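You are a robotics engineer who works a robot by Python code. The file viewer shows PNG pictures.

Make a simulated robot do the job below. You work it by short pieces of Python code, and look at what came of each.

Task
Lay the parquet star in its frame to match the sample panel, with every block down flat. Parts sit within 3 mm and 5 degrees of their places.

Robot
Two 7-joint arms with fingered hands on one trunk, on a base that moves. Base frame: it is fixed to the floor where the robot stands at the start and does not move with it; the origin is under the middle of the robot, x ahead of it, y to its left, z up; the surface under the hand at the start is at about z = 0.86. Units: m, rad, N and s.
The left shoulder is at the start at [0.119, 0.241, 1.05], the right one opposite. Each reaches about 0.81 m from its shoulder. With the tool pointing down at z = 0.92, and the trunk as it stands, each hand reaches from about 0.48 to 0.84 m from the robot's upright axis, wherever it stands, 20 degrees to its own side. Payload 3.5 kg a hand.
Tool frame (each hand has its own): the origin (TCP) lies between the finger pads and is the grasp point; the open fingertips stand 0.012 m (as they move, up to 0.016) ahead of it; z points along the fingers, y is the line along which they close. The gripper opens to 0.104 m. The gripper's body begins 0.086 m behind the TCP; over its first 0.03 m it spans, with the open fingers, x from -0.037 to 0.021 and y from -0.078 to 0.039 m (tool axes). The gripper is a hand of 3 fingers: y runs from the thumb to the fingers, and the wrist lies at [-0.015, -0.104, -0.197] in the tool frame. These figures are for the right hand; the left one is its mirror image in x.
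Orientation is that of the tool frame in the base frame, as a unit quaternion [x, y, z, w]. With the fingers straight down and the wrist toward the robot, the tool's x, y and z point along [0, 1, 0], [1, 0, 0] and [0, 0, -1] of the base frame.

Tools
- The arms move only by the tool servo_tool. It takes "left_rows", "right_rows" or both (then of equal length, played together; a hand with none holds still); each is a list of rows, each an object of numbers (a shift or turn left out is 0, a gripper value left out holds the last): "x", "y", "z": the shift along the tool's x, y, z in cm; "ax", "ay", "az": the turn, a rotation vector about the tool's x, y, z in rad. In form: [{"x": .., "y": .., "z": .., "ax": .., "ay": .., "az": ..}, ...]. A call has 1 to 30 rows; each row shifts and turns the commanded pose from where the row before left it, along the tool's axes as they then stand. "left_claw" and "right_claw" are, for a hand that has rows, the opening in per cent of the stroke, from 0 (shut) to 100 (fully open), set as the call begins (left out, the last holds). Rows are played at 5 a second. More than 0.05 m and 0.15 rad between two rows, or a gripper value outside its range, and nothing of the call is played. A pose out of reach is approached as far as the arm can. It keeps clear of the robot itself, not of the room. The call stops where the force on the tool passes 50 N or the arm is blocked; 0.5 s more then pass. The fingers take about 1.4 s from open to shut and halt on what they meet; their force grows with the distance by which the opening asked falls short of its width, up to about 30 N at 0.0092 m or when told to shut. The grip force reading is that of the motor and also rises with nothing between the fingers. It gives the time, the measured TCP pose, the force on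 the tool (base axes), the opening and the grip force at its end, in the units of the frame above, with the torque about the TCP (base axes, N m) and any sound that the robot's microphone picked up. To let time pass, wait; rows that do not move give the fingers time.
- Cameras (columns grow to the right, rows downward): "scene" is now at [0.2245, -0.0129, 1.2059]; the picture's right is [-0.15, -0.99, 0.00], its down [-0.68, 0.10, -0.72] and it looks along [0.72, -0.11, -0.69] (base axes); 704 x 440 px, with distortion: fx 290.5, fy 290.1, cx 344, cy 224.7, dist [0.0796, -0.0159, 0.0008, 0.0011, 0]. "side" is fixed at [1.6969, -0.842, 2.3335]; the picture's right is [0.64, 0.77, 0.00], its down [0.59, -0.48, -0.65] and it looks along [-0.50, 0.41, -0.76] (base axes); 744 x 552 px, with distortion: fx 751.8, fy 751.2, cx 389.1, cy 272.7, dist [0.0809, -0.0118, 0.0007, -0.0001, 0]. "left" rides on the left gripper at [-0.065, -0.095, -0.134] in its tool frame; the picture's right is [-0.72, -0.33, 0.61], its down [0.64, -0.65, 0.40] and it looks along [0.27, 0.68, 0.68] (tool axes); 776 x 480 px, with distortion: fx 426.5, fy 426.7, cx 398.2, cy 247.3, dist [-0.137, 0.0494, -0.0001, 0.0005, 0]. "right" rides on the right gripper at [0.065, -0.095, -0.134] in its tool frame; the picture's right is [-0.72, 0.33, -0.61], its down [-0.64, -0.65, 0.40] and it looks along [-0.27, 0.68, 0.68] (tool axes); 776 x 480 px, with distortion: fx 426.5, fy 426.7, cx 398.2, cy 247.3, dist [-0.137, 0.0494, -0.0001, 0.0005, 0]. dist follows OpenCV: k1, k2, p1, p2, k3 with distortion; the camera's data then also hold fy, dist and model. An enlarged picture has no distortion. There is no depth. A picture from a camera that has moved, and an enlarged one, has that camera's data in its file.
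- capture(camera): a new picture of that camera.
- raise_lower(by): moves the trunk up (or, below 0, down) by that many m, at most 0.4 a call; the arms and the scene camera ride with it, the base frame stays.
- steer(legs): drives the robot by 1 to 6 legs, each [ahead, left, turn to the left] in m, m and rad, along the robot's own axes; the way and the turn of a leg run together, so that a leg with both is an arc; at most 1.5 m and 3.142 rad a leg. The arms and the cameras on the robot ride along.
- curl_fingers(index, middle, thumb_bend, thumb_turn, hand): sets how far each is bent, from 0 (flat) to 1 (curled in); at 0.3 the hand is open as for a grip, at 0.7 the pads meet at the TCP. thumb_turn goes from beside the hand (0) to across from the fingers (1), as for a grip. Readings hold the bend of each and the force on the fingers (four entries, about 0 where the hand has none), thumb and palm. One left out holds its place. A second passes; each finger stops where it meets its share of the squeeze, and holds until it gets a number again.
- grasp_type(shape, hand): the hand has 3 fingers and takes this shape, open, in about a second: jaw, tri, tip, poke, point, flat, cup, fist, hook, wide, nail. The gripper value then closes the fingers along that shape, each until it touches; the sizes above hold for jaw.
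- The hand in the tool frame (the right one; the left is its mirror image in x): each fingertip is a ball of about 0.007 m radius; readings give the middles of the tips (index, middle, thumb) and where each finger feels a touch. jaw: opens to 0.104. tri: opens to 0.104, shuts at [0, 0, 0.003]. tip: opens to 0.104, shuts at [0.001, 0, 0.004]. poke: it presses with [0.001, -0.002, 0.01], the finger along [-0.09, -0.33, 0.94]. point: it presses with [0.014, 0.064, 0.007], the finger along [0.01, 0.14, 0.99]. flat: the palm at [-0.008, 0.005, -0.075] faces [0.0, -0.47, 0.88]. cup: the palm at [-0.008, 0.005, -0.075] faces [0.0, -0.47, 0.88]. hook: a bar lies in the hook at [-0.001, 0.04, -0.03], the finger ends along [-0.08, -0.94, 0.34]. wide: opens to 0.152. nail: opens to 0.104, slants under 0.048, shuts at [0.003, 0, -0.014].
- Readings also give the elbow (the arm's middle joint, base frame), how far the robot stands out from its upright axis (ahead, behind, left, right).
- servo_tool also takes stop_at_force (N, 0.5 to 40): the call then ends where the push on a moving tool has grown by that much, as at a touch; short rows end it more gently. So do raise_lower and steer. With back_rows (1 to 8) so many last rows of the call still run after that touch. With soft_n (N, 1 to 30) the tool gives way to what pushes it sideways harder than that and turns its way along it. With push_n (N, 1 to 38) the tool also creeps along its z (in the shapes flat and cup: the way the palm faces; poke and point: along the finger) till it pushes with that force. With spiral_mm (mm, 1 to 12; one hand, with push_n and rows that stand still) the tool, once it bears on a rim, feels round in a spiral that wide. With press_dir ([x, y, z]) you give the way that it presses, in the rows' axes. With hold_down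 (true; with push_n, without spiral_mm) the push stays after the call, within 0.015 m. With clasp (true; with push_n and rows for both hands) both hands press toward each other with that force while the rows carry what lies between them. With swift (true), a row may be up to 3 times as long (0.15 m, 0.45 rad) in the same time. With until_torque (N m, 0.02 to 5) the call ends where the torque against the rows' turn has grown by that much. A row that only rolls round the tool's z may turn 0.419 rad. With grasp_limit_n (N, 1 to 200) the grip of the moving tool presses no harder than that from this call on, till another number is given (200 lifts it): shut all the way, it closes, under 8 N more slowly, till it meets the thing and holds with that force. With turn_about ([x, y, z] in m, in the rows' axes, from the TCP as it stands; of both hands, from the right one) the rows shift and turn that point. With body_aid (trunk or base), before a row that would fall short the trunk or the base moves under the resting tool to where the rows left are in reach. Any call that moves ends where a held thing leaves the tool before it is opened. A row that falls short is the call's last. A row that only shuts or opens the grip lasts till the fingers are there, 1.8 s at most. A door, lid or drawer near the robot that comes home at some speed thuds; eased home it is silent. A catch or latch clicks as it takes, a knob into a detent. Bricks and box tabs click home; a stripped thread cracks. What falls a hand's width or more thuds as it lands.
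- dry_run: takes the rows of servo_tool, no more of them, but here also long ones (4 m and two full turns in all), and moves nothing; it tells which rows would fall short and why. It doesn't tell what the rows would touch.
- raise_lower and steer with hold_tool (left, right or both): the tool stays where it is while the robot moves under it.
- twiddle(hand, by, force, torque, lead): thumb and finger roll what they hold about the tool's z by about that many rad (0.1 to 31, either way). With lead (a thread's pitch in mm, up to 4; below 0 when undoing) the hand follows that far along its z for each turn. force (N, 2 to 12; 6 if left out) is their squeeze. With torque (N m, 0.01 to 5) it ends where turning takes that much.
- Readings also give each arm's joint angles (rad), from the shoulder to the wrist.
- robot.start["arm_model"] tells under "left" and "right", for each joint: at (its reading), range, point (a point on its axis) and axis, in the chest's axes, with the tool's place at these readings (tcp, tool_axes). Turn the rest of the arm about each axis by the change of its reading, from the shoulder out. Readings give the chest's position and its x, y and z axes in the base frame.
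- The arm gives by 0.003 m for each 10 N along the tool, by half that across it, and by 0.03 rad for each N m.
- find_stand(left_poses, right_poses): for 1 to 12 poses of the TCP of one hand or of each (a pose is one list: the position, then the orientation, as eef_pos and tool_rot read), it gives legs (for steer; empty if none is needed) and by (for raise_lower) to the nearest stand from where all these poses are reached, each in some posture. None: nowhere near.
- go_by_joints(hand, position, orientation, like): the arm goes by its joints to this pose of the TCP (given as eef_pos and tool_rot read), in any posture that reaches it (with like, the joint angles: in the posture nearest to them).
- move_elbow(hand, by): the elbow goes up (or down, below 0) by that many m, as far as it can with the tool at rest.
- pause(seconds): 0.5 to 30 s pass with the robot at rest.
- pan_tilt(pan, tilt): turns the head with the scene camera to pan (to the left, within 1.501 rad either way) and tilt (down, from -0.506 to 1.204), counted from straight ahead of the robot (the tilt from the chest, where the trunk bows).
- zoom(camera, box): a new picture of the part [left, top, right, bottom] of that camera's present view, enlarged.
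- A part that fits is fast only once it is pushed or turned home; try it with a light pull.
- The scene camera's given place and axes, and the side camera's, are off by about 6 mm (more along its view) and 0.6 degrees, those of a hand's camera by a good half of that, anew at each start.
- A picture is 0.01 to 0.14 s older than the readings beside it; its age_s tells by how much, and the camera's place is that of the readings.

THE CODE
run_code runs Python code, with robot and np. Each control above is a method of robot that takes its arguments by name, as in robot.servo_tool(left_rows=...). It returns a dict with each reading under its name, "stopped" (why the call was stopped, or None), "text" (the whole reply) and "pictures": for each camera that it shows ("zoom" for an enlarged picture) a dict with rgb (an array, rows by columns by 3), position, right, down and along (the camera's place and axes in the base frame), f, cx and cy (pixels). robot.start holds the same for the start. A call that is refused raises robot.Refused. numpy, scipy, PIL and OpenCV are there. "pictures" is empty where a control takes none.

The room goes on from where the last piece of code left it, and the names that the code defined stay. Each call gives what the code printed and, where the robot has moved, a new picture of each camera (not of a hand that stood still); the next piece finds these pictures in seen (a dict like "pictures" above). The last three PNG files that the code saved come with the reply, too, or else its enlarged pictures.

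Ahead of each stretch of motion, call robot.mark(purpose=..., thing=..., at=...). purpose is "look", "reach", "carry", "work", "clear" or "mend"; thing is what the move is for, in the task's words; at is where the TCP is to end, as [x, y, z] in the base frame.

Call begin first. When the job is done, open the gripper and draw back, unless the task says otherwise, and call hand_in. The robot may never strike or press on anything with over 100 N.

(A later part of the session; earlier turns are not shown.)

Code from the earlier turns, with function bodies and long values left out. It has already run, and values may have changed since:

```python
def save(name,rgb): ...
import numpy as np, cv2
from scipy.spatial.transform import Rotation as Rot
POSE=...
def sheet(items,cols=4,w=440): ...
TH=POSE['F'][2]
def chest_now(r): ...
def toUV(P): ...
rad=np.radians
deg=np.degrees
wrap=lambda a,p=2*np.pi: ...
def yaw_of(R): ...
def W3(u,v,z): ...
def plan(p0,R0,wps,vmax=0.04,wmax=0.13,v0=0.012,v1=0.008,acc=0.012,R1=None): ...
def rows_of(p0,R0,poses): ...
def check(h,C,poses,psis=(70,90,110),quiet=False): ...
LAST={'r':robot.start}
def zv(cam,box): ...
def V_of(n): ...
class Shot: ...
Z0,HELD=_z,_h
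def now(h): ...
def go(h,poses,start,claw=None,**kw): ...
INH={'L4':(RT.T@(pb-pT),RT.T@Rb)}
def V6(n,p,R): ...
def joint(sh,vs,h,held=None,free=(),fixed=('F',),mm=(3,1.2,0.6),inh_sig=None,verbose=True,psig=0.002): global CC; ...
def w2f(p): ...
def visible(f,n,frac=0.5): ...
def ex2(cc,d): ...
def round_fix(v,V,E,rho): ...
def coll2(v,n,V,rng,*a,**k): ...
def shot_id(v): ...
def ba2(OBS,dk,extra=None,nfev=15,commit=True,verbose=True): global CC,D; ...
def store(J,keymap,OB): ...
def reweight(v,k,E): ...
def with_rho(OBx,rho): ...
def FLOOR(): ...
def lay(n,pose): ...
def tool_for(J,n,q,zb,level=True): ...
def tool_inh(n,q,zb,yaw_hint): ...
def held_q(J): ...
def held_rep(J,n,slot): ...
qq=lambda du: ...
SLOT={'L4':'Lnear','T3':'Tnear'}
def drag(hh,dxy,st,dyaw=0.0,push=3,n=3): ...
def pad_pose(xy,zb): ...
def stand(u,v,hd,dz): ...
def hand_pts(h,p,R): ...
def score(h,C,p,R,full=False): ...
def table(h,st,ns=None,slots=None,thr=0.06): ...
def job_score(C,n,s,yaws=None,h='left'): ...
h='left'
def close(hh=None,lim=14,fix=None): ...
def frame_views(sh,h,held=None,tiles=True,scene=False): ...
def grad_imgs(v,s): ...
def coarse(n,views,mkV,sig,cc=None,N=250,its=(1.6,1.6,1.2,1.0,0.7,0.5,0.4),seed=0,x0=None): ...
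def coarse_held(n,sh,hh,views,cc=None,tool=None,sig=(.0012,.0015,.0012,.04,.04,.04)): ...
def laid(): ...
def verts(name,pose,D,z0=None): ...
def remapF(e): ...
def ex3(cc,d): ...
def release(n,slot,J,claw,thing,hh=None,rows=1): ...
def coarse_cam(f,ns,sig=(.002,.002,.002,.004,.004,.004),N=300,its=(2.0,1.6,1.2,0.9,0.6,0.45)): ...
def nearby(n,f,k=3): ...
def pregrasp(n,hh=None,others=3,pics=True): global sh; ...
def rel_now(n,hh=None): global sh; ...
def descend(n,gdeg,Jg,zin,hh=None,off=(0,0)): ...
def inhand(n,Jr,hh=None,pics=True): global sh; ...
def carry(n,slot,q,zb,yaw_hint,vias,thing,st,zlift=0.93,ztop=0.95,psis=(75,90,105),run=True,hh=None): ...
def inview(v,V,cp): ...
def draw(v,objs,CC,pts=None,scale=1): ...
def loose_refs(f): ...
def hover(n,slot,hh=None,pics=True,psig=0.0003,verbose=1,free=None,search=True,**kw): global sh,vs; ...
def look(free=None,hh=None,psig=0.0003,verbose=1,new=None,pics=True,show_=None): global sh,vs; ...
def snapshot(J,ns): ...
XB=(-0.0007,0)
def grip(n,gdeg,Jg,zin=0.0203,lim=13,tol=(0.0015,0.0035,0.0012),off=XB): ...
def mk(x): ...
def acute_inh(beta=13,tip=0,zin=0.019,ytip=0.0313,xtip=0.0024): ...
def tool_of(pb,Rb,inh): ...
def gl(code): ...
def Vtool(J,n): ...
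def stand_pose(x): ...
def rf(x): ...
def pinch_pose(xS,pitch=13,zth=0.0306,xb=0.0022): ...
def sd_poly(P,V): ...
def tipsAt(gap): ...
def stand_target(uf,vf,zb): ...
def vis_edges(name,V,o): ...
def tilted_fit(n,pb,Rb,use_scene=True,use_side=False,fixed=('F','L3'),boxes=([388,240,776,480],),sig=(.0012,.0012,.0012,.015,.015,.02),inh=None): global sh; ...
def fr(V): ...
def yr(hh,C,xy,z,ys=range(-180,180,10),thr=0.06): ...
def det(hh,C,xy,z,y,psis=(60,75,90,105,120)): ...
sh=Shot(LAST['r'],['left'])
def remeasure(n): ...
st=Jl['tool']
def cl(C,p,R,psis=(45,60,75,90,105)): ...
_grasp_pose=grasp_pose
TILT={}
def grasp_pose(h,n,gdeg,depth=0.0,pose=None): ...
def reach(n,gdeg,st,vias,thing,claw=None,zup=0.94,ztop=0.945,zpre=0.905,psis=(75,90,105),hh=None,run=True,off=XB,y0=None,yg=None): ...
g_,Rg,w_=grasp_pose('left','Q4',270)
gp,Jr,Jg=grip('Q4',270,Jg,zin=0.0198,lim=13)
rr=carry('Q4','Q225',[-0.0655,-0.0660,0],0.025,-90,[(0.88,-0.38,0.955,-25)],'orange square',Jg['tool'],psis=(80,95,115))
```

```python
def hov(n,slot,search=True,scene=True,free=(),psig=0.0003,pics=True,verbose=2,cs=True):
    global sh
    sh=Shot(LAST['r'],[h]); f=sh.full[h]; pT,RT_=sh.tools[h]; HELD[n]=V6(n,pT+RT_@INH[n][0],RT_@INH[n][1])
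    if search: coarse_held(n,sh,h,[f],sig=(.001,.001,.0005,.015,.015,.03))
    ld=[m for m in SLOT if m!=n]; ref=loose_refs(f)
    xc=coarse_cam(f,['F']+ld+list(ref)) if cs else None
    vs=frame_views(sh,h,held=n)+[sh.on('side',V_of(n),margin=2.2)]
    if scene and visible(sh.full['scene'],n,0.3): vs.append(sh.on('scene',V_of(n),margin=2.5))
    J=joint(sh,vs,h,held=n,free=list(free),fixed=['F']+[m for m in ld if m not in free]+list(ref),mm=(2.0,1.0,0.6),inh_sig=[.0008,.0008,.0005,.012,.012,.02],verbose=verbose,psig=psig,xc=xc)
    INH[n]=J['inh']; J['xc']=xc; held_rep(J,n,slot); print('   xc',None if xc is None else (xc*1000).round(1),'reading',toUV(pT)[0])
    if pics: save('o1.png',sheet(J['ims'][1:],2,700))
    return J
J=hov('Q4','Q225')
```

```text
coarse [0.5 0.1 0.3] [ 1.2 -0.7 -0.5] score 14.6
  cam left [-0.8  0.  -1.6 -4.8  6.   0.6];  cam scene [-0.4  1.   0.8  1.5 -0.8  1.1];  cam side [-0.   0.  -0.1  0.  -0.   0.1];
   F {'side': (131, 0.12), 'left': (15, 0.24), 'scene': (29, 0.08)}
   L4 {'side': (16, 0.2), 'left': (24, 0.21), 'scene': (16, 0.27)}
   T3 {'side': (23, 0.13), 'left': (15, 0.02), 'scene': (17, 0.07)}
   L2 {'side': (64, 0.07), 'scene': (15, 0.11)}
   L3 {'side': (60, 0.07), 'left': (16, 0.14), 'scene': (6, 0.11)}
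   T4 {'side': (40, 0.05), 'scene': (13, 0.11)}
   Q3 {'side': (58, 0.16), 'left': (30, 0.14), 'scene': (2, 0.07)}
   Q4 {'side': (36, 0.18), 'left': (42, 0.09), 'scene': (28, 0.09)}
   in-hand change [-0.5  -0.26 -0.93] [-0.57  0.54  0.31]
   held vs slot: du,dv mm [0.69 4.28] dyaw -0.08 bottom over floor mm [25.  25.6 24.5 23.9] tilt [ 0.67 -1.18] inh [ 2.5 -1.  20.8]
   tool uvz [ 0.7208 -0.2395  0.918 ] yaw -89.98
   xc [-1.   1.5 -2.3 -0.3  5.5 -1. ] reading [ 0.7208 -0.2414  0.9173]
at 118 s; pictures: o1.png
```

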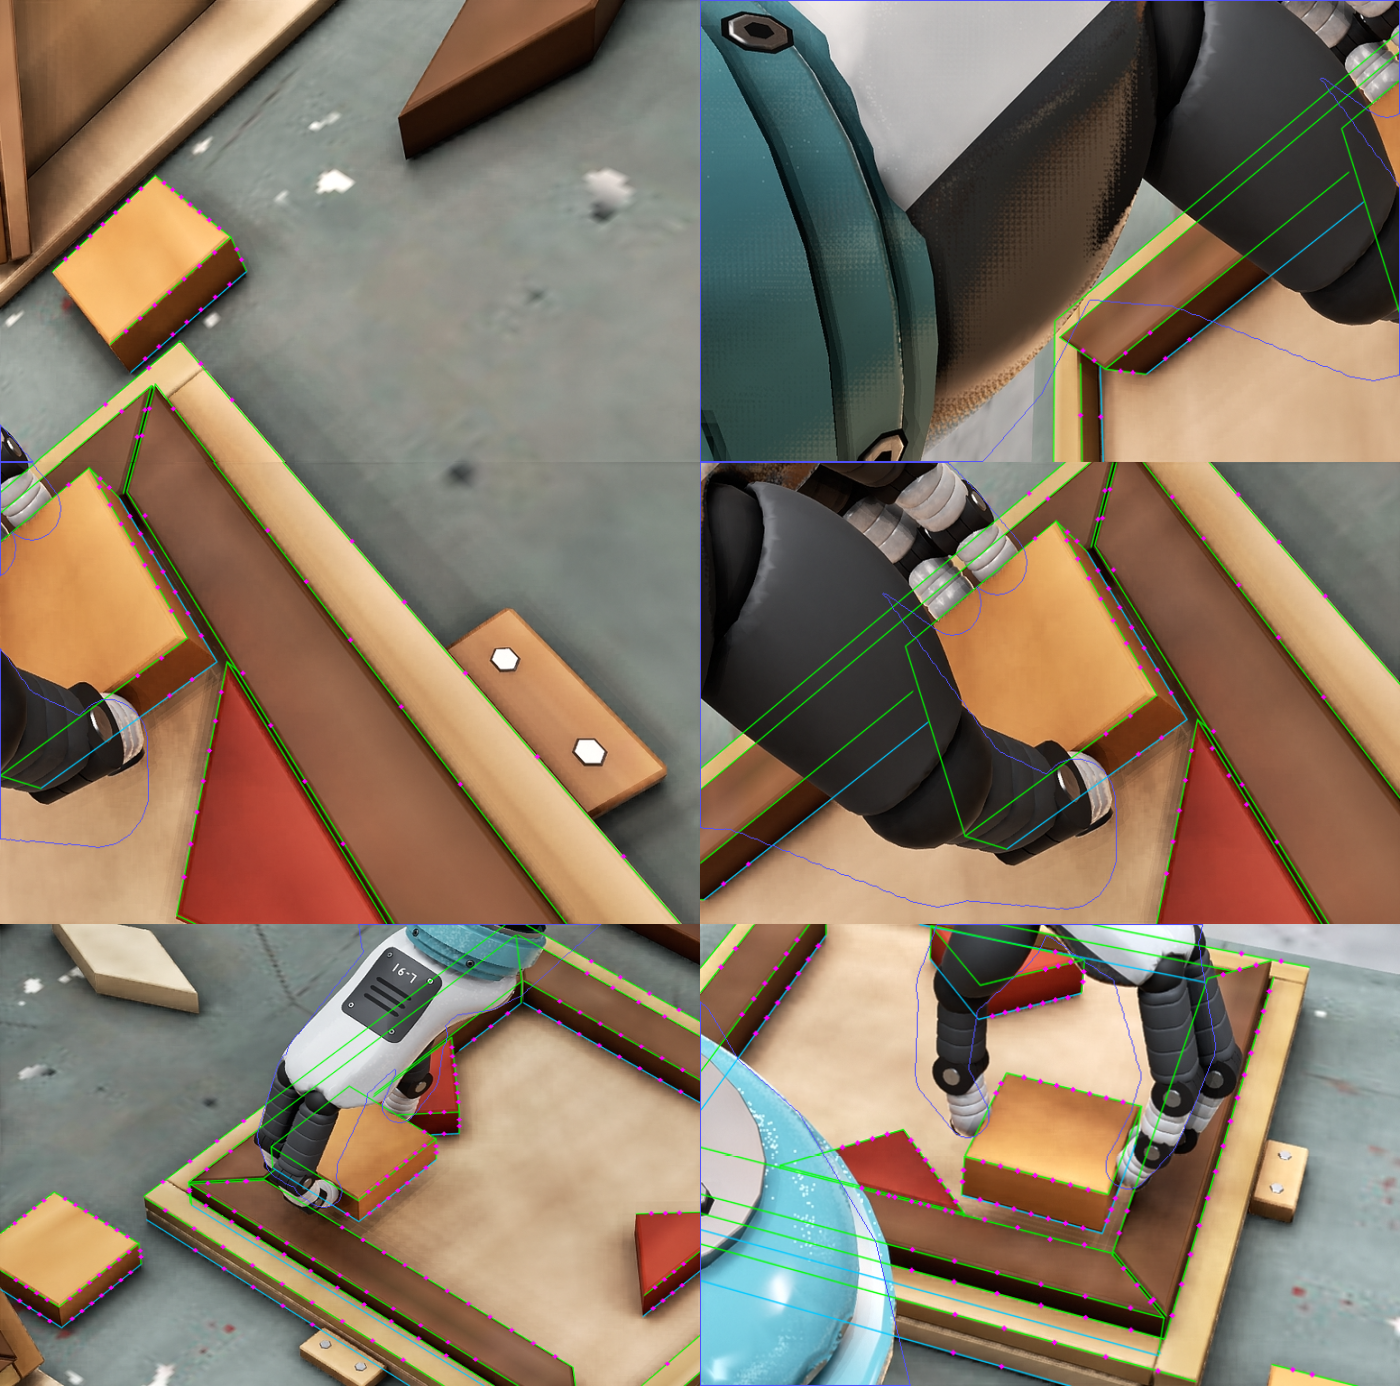

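```python
def path(J,n,qs,**kw):
    """qs: [(u,v,yaw,zb)] of the held block in frame coordinates"""
    poses=[tool_for(J,n,q[:3],q[3]) for q in qs]; return go(h,poses,J['tool'],**kw)
rr=path(J,'Q4',[(-0.0665,-0.0652,0,0.0225),(-0.0665,-0.0658,0,0.018),(-0.0668,-0.0662,0,0.0145),(-0.068,-0.0678,0,0.0137),(-0.0690,-0.0689,0,0.0137)],stop_at_force=4)
J=hov('Q4','Q225',search=False,verbose=1)
save('b.png',zv('scene',[385,215,425,240])['rgb'])
```

```text
t 119.8 stop None | uvz [ 0.7186 -0.2452  0.9058] yaw -89.77 tilt [-0.05 -4.21] F [0.3, 0.6, -0.5] gap 0.048 grip 13.1 elb [0.524 0.009 1.173] psi 74 chest z 1.1381
   err uvz mm [ 0.16 -0.58 -1.16] deg [-0.03  0.15  0.12] tips [[-0.0064, 0.0287, 0.0034], [0.0115, 0.0294, 0.004], [0.0003, -0.0366, 0.0036]] ff [8.0, 4.6, 0.0, 0.1, 13.0, 0.1]
  cam left [-2.3  1.  -1.6 -0.6  8.2  1.4];  cam scene [-1.4  2.   1.3  3.   0.6  0.4];  cam side [ 0.1 -0.1  0.  -0.  -0.   0.2];
   F {'side': (133, 0.13), 'left': (15, 0.16), 'scene': (29, 0.06)}
   Q4 {'side': (33, 0.16), 'left': (26, 0.52), 'scene': (16, 0.09)}
   in-hand change [-0.29  0.16  0.22] [-0.02  0.31  0.23]
   held vs slot: du,dv mm [-0.73 -0.32] dyaw -0.36 bottom over floor mm [13.6 13.7 13.4 13.3] tilt [ 0.09 -0.3 ] inh [ 2.2 -0.8 21. ]
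   tool uvz [ 0.7195 -0.2436  0.9069] yaw -90.02
   xc [-1.8  0.6 -1.8 -1.2  4.2 -0.3] reading [ 0.7186 -0.2452  0.9058]
at 120 s; pictures: scene, left, side, o1.png, b.png
```

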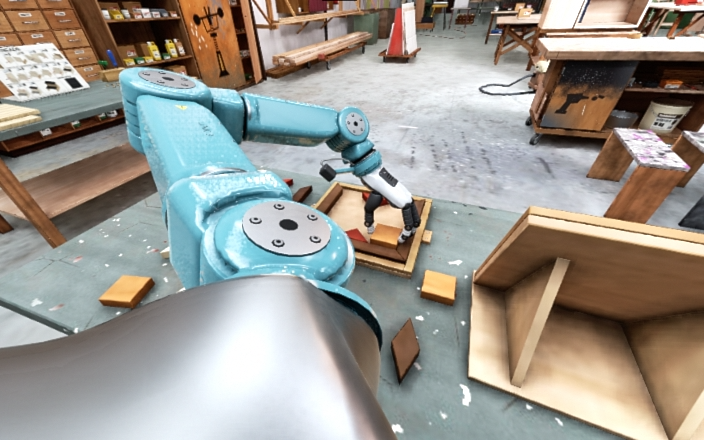

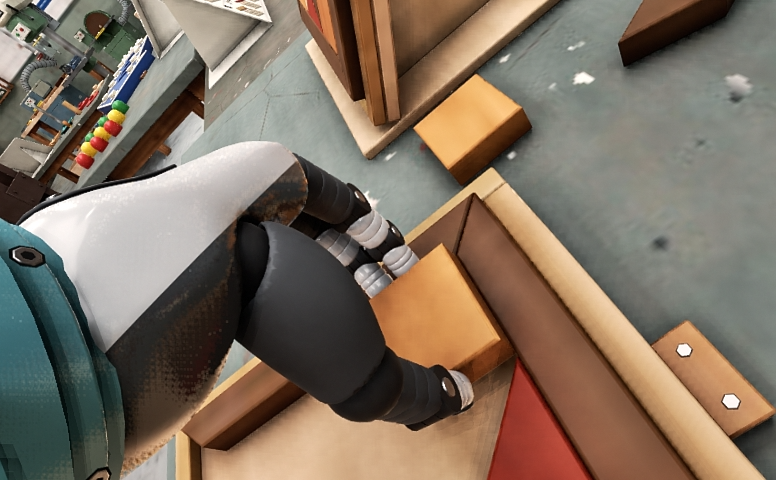

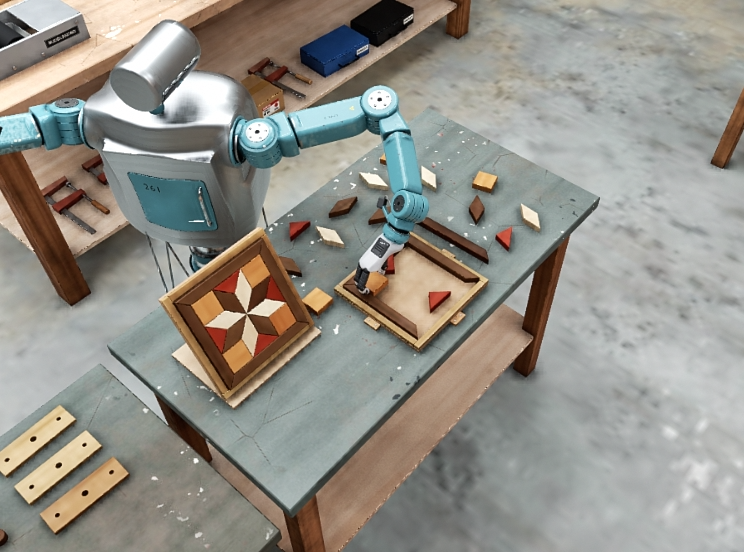

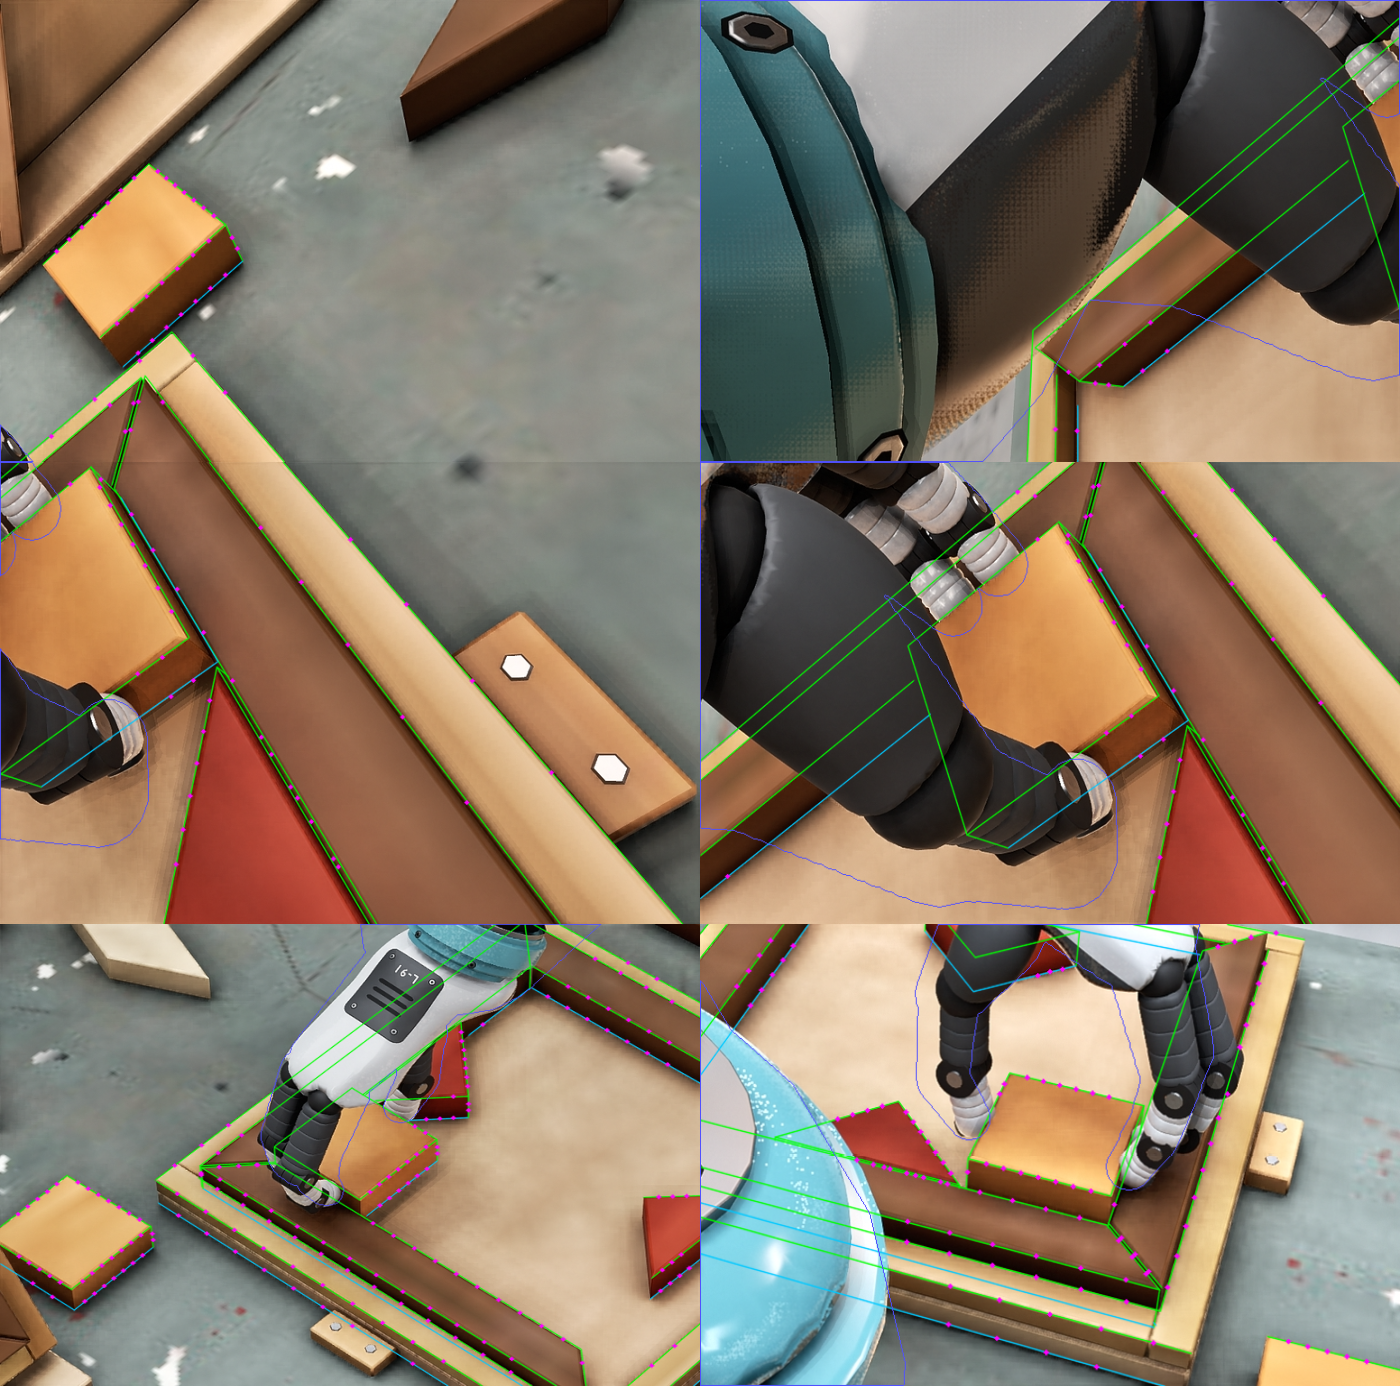

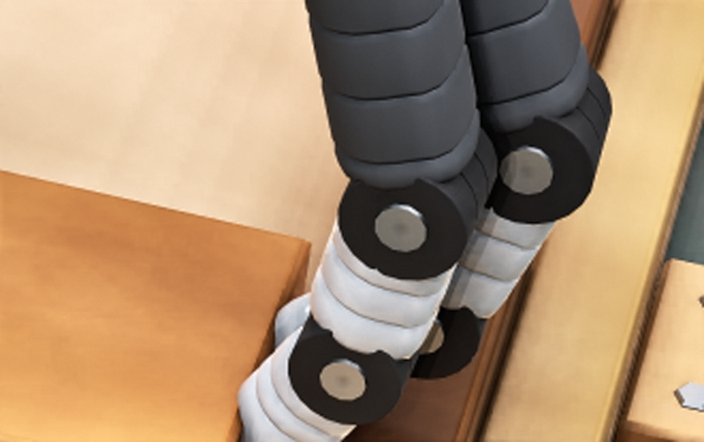

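```python
rr=path(J,'Q4',[(-0.0686,-0.0685,0,0.0122),(-0.0686,-0.0685,0,0.0109),(-0.0686,-0.0685,0,0.0096)],stop_at_force=1.5)
print(rr['left_touch'])
J=hov('Q4','Q225',search=False,verbose=1,pics=False)
save('b.png',zv('scene',[385,222,425,247])['rgb'])
```

```text
t 120.7 stop stopped in row 2 (left hand): the force on the tool changed by as much as was asked; the commanded pose now lies on the row's line, as far along as the tool got | uvz [ 0.7175 -0.2463  0.9051] yaw -89.48 tilt [-0.43 -4.06] F [0.9, 0.2, -0.6] gap 0.048 grip 13.2 elb [0.525 0.014 1.173] psi 74 chest z 1.1381
   err uvz mm [-1.71 -2.26  2.02] deg [-0.36 -0.37  0.18] tips [[-0.0064, 0.0287, 0.0034], [0.0115, 0.0294, 0.004], [0.0003, -0.0366, 0.0036]] ff [7.9, 5.1, 0.0, 0.0, 13.0, 0.0]
[[-0.0059, 0.0246, 0.004], [0.0112, 0.0252, 0.0049], [0.0005, -0.0315, 0.0032]]
  cam left [-1.6  0.7 -1.4 -3.3  4.8  3.9];  cam scene [-1.3  2.5  1.6  3.7  0.5  0.2];  cam side [ 0.1 -0.1  0.  -0.  -0.   0.2];
   F {'side': (135, 0.14), 'left': (14, 0.4), 'scene': (28, 0.05)}
   Q4 {'side': (34, 0.15), 'left': (26, 0.09), 'scene': (17, 0.03)}
   in-hand change [ 0.57 -0.78 -0.53] [ 0.17 -0.08  0.13]
   held vs slot: du,dv mm [-0.88 -0.73] dyaw -0.13 bottom over floor mm [13.2 13.  12.8 13.1] tilt [-0.27 -0.11] inh [ 2.7 -1.6 20.5]
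   tool uvz [ 0.7186 -0.2446  0.906 ] yaw -89.65
   xc [-2.2  1.5 -2.4 -1.6  5.4 -0.2] reading [ 0.7175 -0.2463  0.9051]
at 121 s; pictures: scene, side, b.png
```

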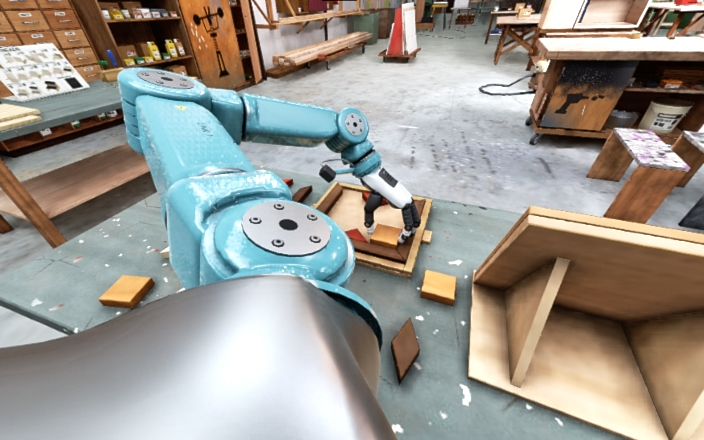

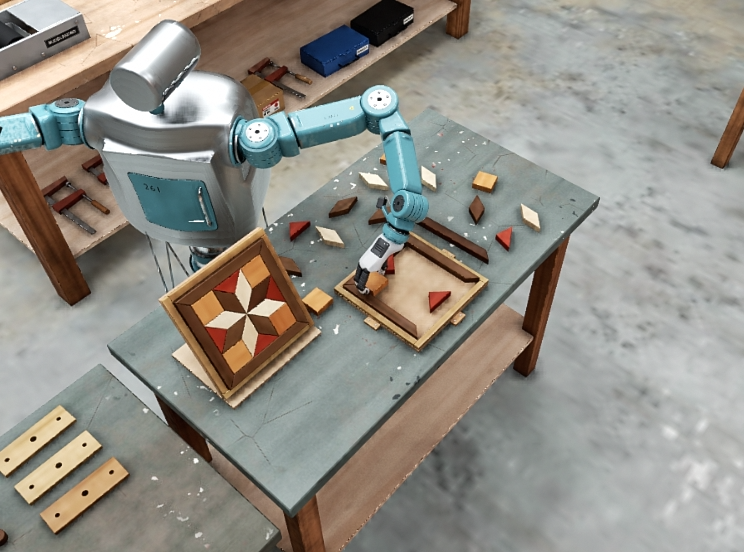

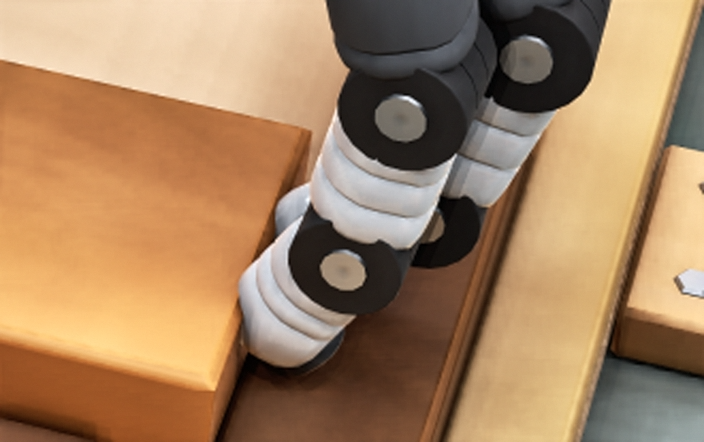

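```python
rr=release('Q4','Q225',J,64,'orange square')
Jl=look(new='Q4')
```

```text
released t 121.8 None gap 0.066 F [-0.6, -0.4, -0.7] ff [0.0, 0.1, 0.0, 0.0, 0.1, 0.0]
  cam left [-1.1  1.7  1.3  2.9  9.2 -2. ];  cam side [-0.   0.  -0.   0.   0.   0.1];
   F {'side': (96, 0.12), 'left': (13, 0.12)}
L4 Lnear du,dv [-0.71  0.  ] dyaw 0.09
T3 Tnear du,dv [0.11 1.15] dyaw -0.12
L2 Lleft du,dv [-0.64  0.26] dyaw 0.04
L3 Lright du,dv [ 0.05 -0.01] dyaw 0.05
T4 Tfar du,dv [-3.64  1.66] dyaw -1.76
Q4 Q225 du,dv [-0.7  -0.05] dyaw 0.07
at 122 s; pictures: scene, left, side, o1.png
```

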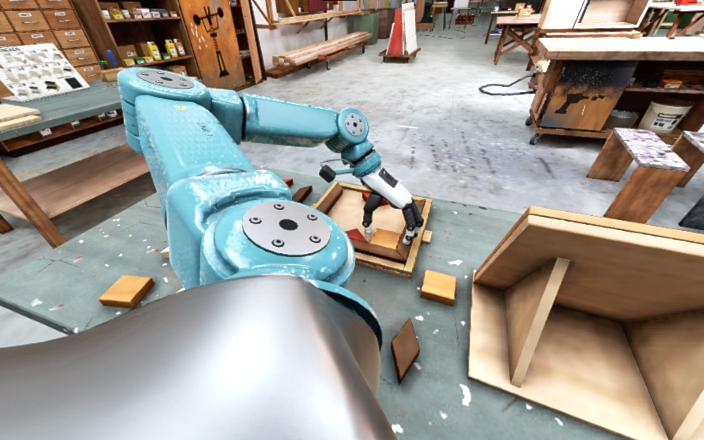

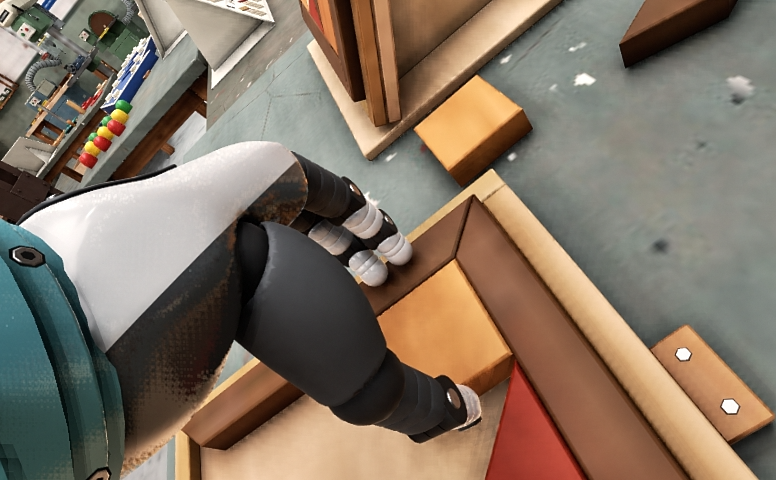

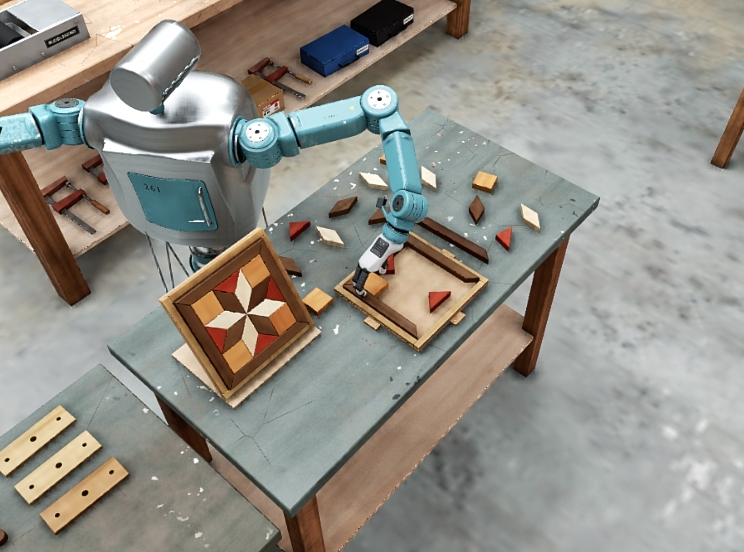

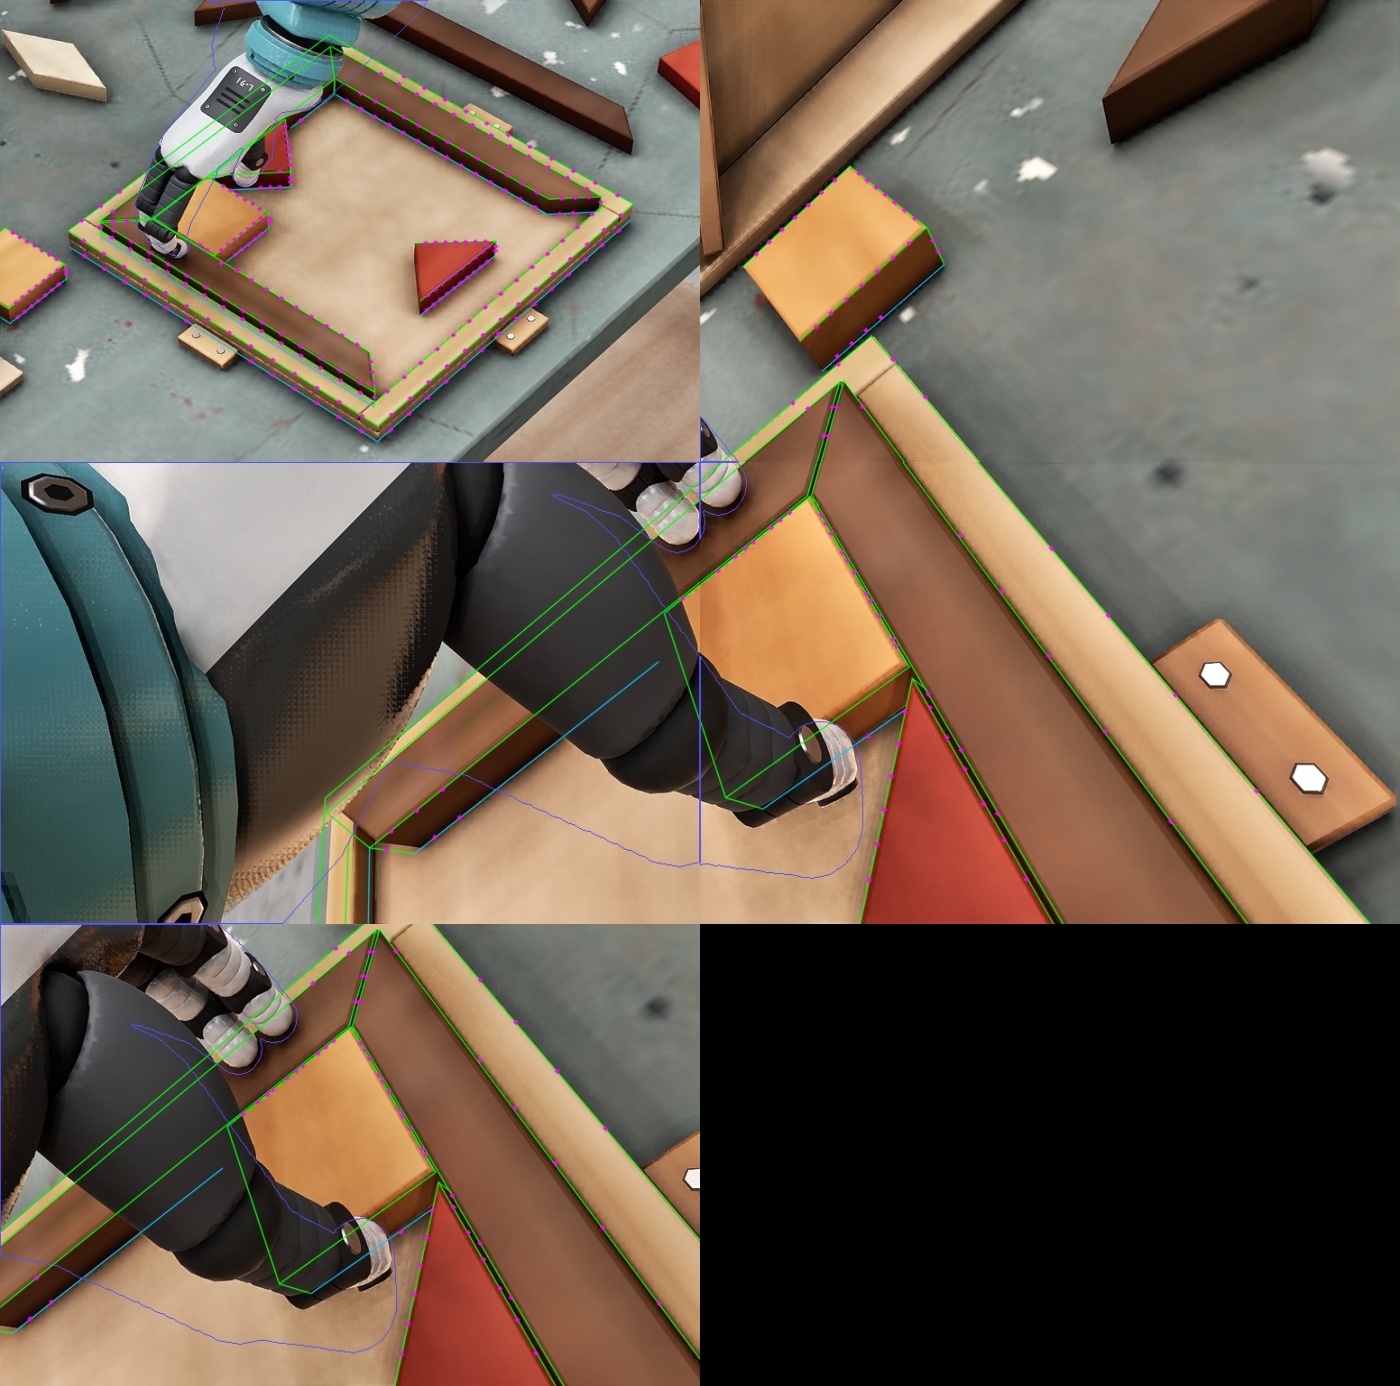

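```python
v_,r_,p0=remeasure('Q3'); print(deg(wrap(POSE['Q3'][2]-TH)))
st=(0.5*(Jl['tool'][0]+now('left')[0]),now('left')[1])
g_,Rg,w_=grasp_pose('left','Q3',90); yg=deg(wrap(yaw_of(Rg)-TH)); print(yg, cl(chest_now(LAST['r']),g_,Rg,psis=(60,75,90,105,120)))
rr=reach('Q3',90,st,[],'orange square',claw=67,zup=0.93,ztop=0.935)
if rr: Jg=pregrasp('Q3')
```

```text
Q3 moved mm [ 0.36 -0.07] deg 0.07  pts [32] med mm [0.1]
91.37752438452458
-178.6224756154754 ('d 0.416', array([0.084, 0.084, 0.084, 0.084, 0.046]), array([-0.51, -0.1 ,  0.34,  0.15, -0.05]), array([ 0.636, -0.12 ,  1.102]))
16 rows; hand-sample 0.020; reach 0.400..0.412 margin [-1.85 -0.2   0.11] arm clear [0.097 0.097 0.097]
   grip yaw -178.6
t 125.5 stop None | uvz [ 0.6419 -0.3612  0.9056] yaw -178.39 tilt [-0.08  0.29] F [-0.4, -0.1, -0.3] gap 0.0693 grip 0.1 elb [ 0.635 -0.117  1.129] psi 87 chest z 1.1381
   err uvz mm [-0.81  0.46  0.56] deg [-0.3   0.02  0.24] tips [[-0.0061, 0.0421, 0.0038], [0.0107, 0.0428, 0.0042], [-0.0002, -0.0421, 0.0028]] ff [0.0, 0.1, 0.0, 0.0, 0.0, 0.0]
  cam left [ 0.7 -0.2 -2.6 -2.9  2.6  2.9];
   B4 {'left': (46, 0.05)}
   W4 {'left': (21, 0.1)}
   Q3 {'left': (31, 0.06)}
   Q3 coarse [ 1.2 -0.1 -2.4 -3.9  2.   1.5] moved [-0.18 -0.37] -0.12 tool [ 0.6443 -0.3599  0.9065] cam [ 0.6419 -0.3612  0.9056] eef [ 0.6425 -0.3598  0.9049]
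at 125 s; pictures: scene, left, side, o1.png
```

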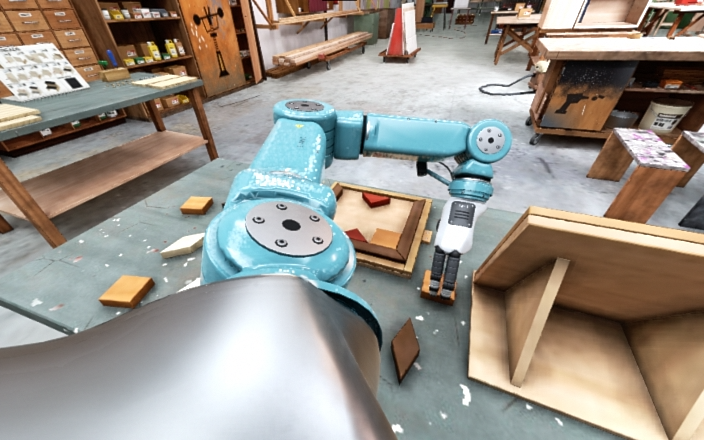

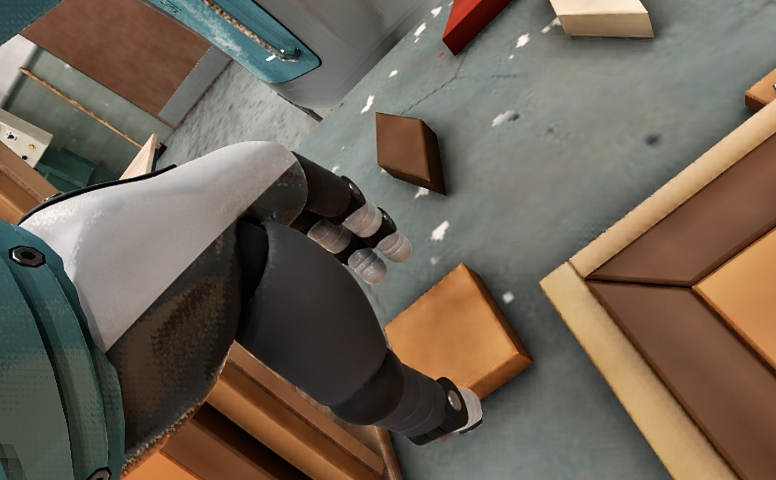

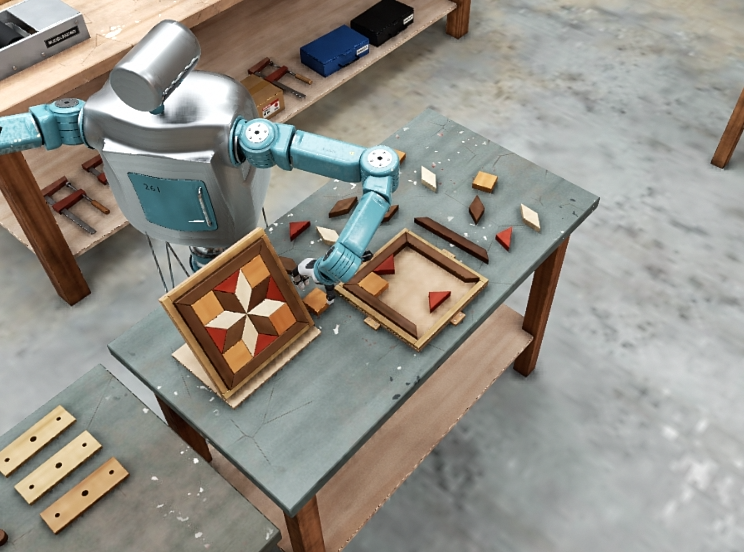

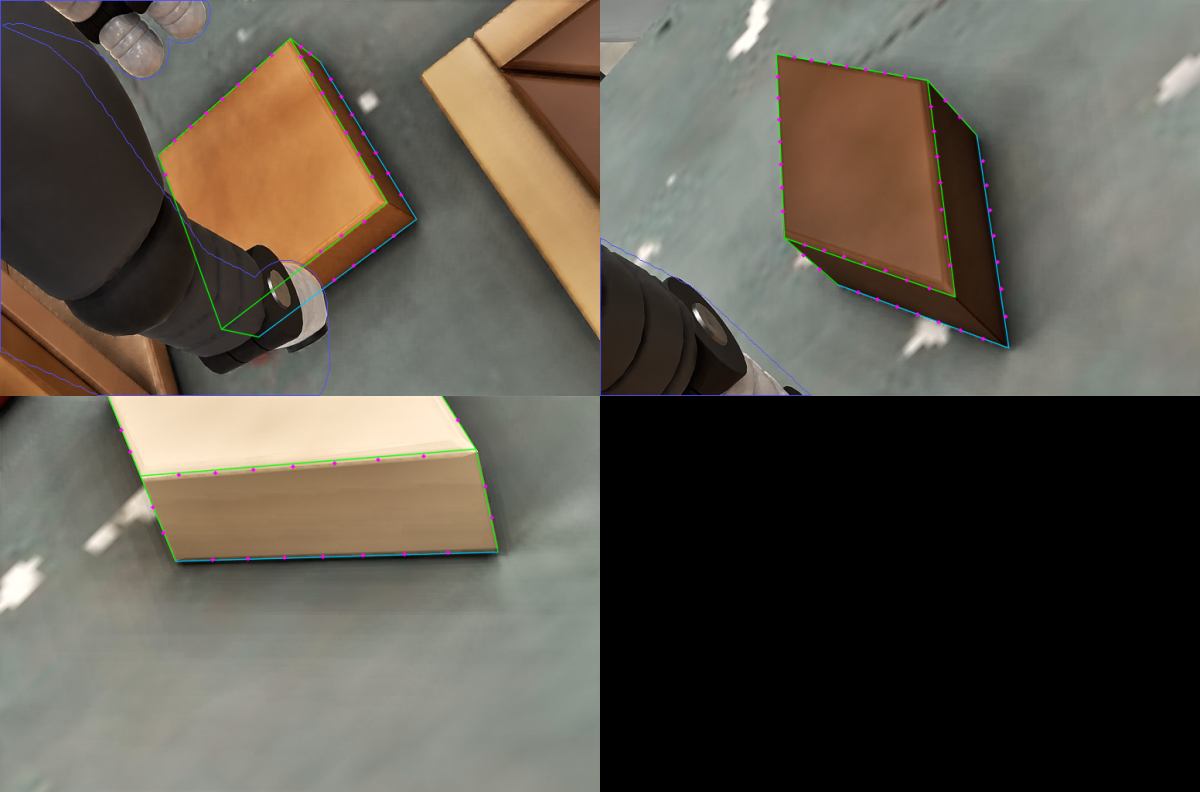

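```python
gp,Jr,Jg=grip('Q3',90,Jg,zin=0.0200,lim=13,tol=(0.002,0.0035,0.0013))
```

```text
t 126.8 stop None | uvz [ 0.6401 -0.3652  0.8795] yaw -178.89 tilt [-0.02  0.25] F [0.4, 0.3, -0.2] gap 0.0693 grip 0.1 elb [ 0.639 -0.123  1.121] psi 85 chest z 1.1381
   err uvz mm [-2.42 -3.2  -0.81] deg [-0.25 -0.03 -0.15] tips [[-0.0061, 0.0421, 0.0038], [0.0107, 0.0428, 0.0042], [-0.0002, -0.0421, 0.0028]] ff [0.0, 0.0, 0.1, 0.0, 0.0, 0.0]
   at grip: off in tool xyz mm [3.15 0.04 0.18] yaw -0.20
   corrected [-0.22  0.03  0.69]
  closed t 128.8 gap 0.0493 grip 12.9 ff [7.8, 4.4, 0.1, 0.0, 12.1, 0.0] F [-1.0, -0.2, -0.4] 
   tips [[-0.0058, 0.0315, 0.0035], [0.0104, 0.0331, 0.0035], [-0.0002, -0.0334, 0.0029]] touch [[-0.0057, 0.028, 0.0043], [0.0107, 0.0281, 0.0042], [0.0003, -0.028, 0.0026]]
   coarse [-0.1  3.2 -0. ] [ 0.1 -0.5 -0.4] score 15.3
   in hand [ 1.8  0.9 19.3] before 19.3 block z -0.3 tilt [ 0.02 -0.57]
at 129 s; pictures: scene, left, side, o2.png
```

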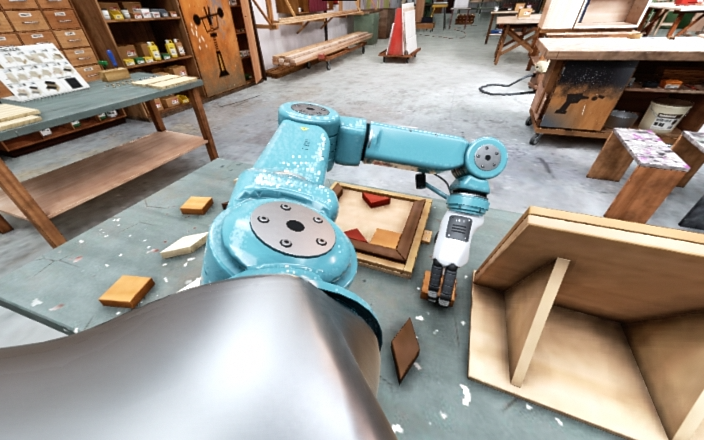

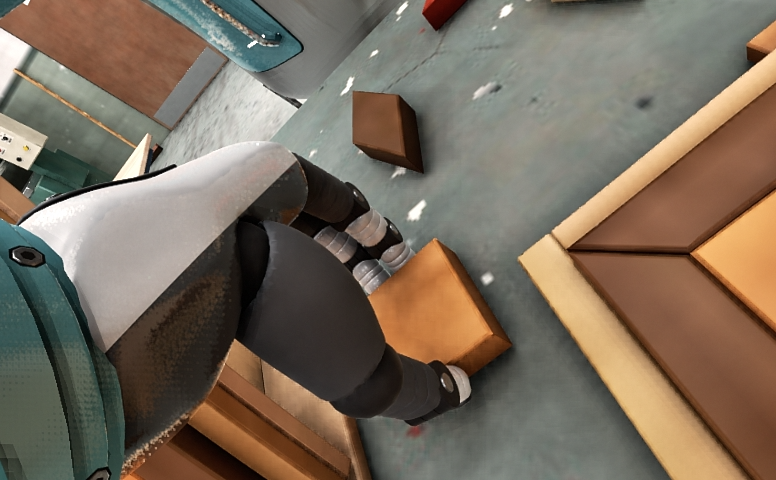

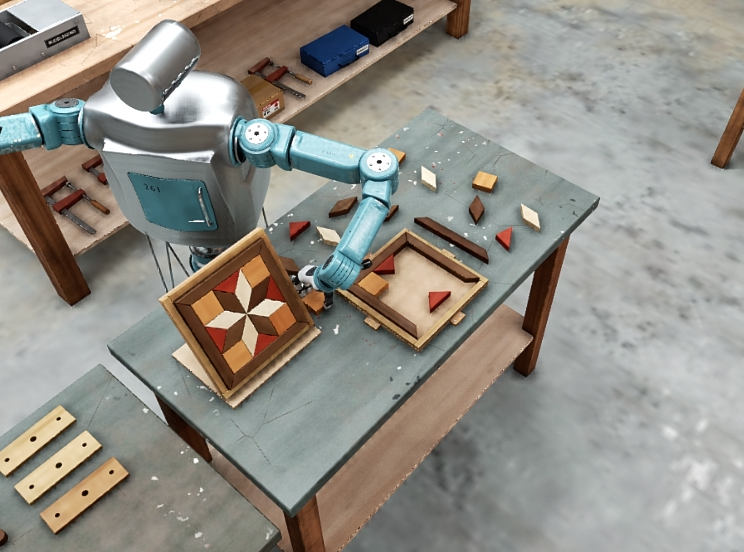

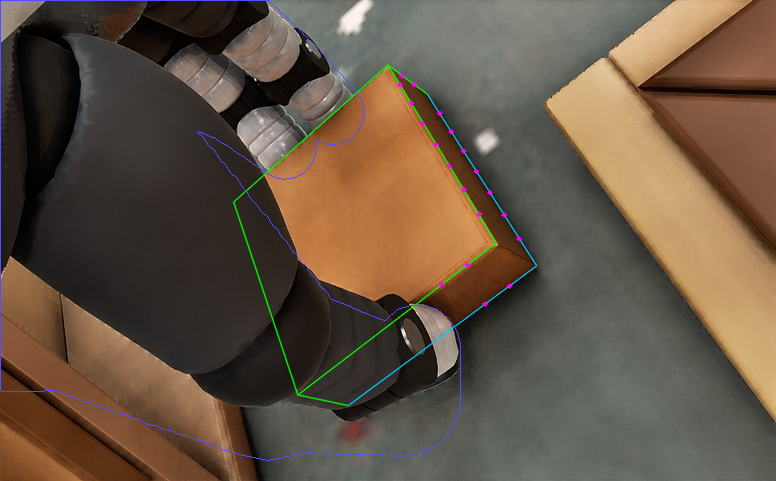

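```python
rr=carry('Q3','Q135',[-0.063,0.0658,0],0.025,-90,[(0.66,-0.30,0.945,-170)],'orange square',Jg['tool'],ztop=0.945)
if rr: J=hov('Q3','Q135',verbose=1)
```

```text
18 rows; hand-sample 0.020; reach 0.409..0.446 margin [-1.54 -0.27  0.04] arm clear [0.086 0.086 0.086]
t 132.9 stop None | uvz [ 0.7247 -0.1038  0.9166] yaw -90.15 tilt [-0.25  0.69] F [-0.1, -0.3, -0.1] gap 0.0492 grip 13.1 elb [0.468 0.045 1.164] psi 78 chest z 1.1394
   err uvz mm [1.43 4.08 0.01] deg [ 0.1  -0.11 -0.08] tips [[-0.0062, 0.0311, 0.0038], [0.0106, 0.0322, 0.0038], [-0.0004, -0.0338, 0.0037]] ff [8.6, 4.5, 0.0, 0.0, 12.9, 0.0]
   coarse [-0.  -2.1 -0.5] [ 0.1  0.1 -0.3] score 14.2
  cam left [ 0.3 -0.9 -0.2 -0.7  0.3  1.8];  cam side [-0.1  0.  -0.4  0.1  0.   0.2];
   F {'side': (124, 0.1), 'left': (60, 0.05)}
   Q3 {'side': (38, 0.13), 'left': (37, 0.02)}
   in-hand change [ 0.08  1.38 -0.57] [-1.23  1.16  0.56]
   held vs slot: du,dv mm [5.45 2.8 ] dyaw -0.37 bottom over floor mm [26.1 27.6 26.6 25.2] tilt [-1.45  0.99] inh [ 1.9  0.2 18.3]
   tool uvz [ 0.7239 -0.104   0.9169] yaw -90.20
   xc [-0.6 -0.9 -0.6  0.   3.1  0.3] reading [ 0.7247 -0.1038  0.9166]
at 133 s; pictures: scene, left, side, o1.png
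```

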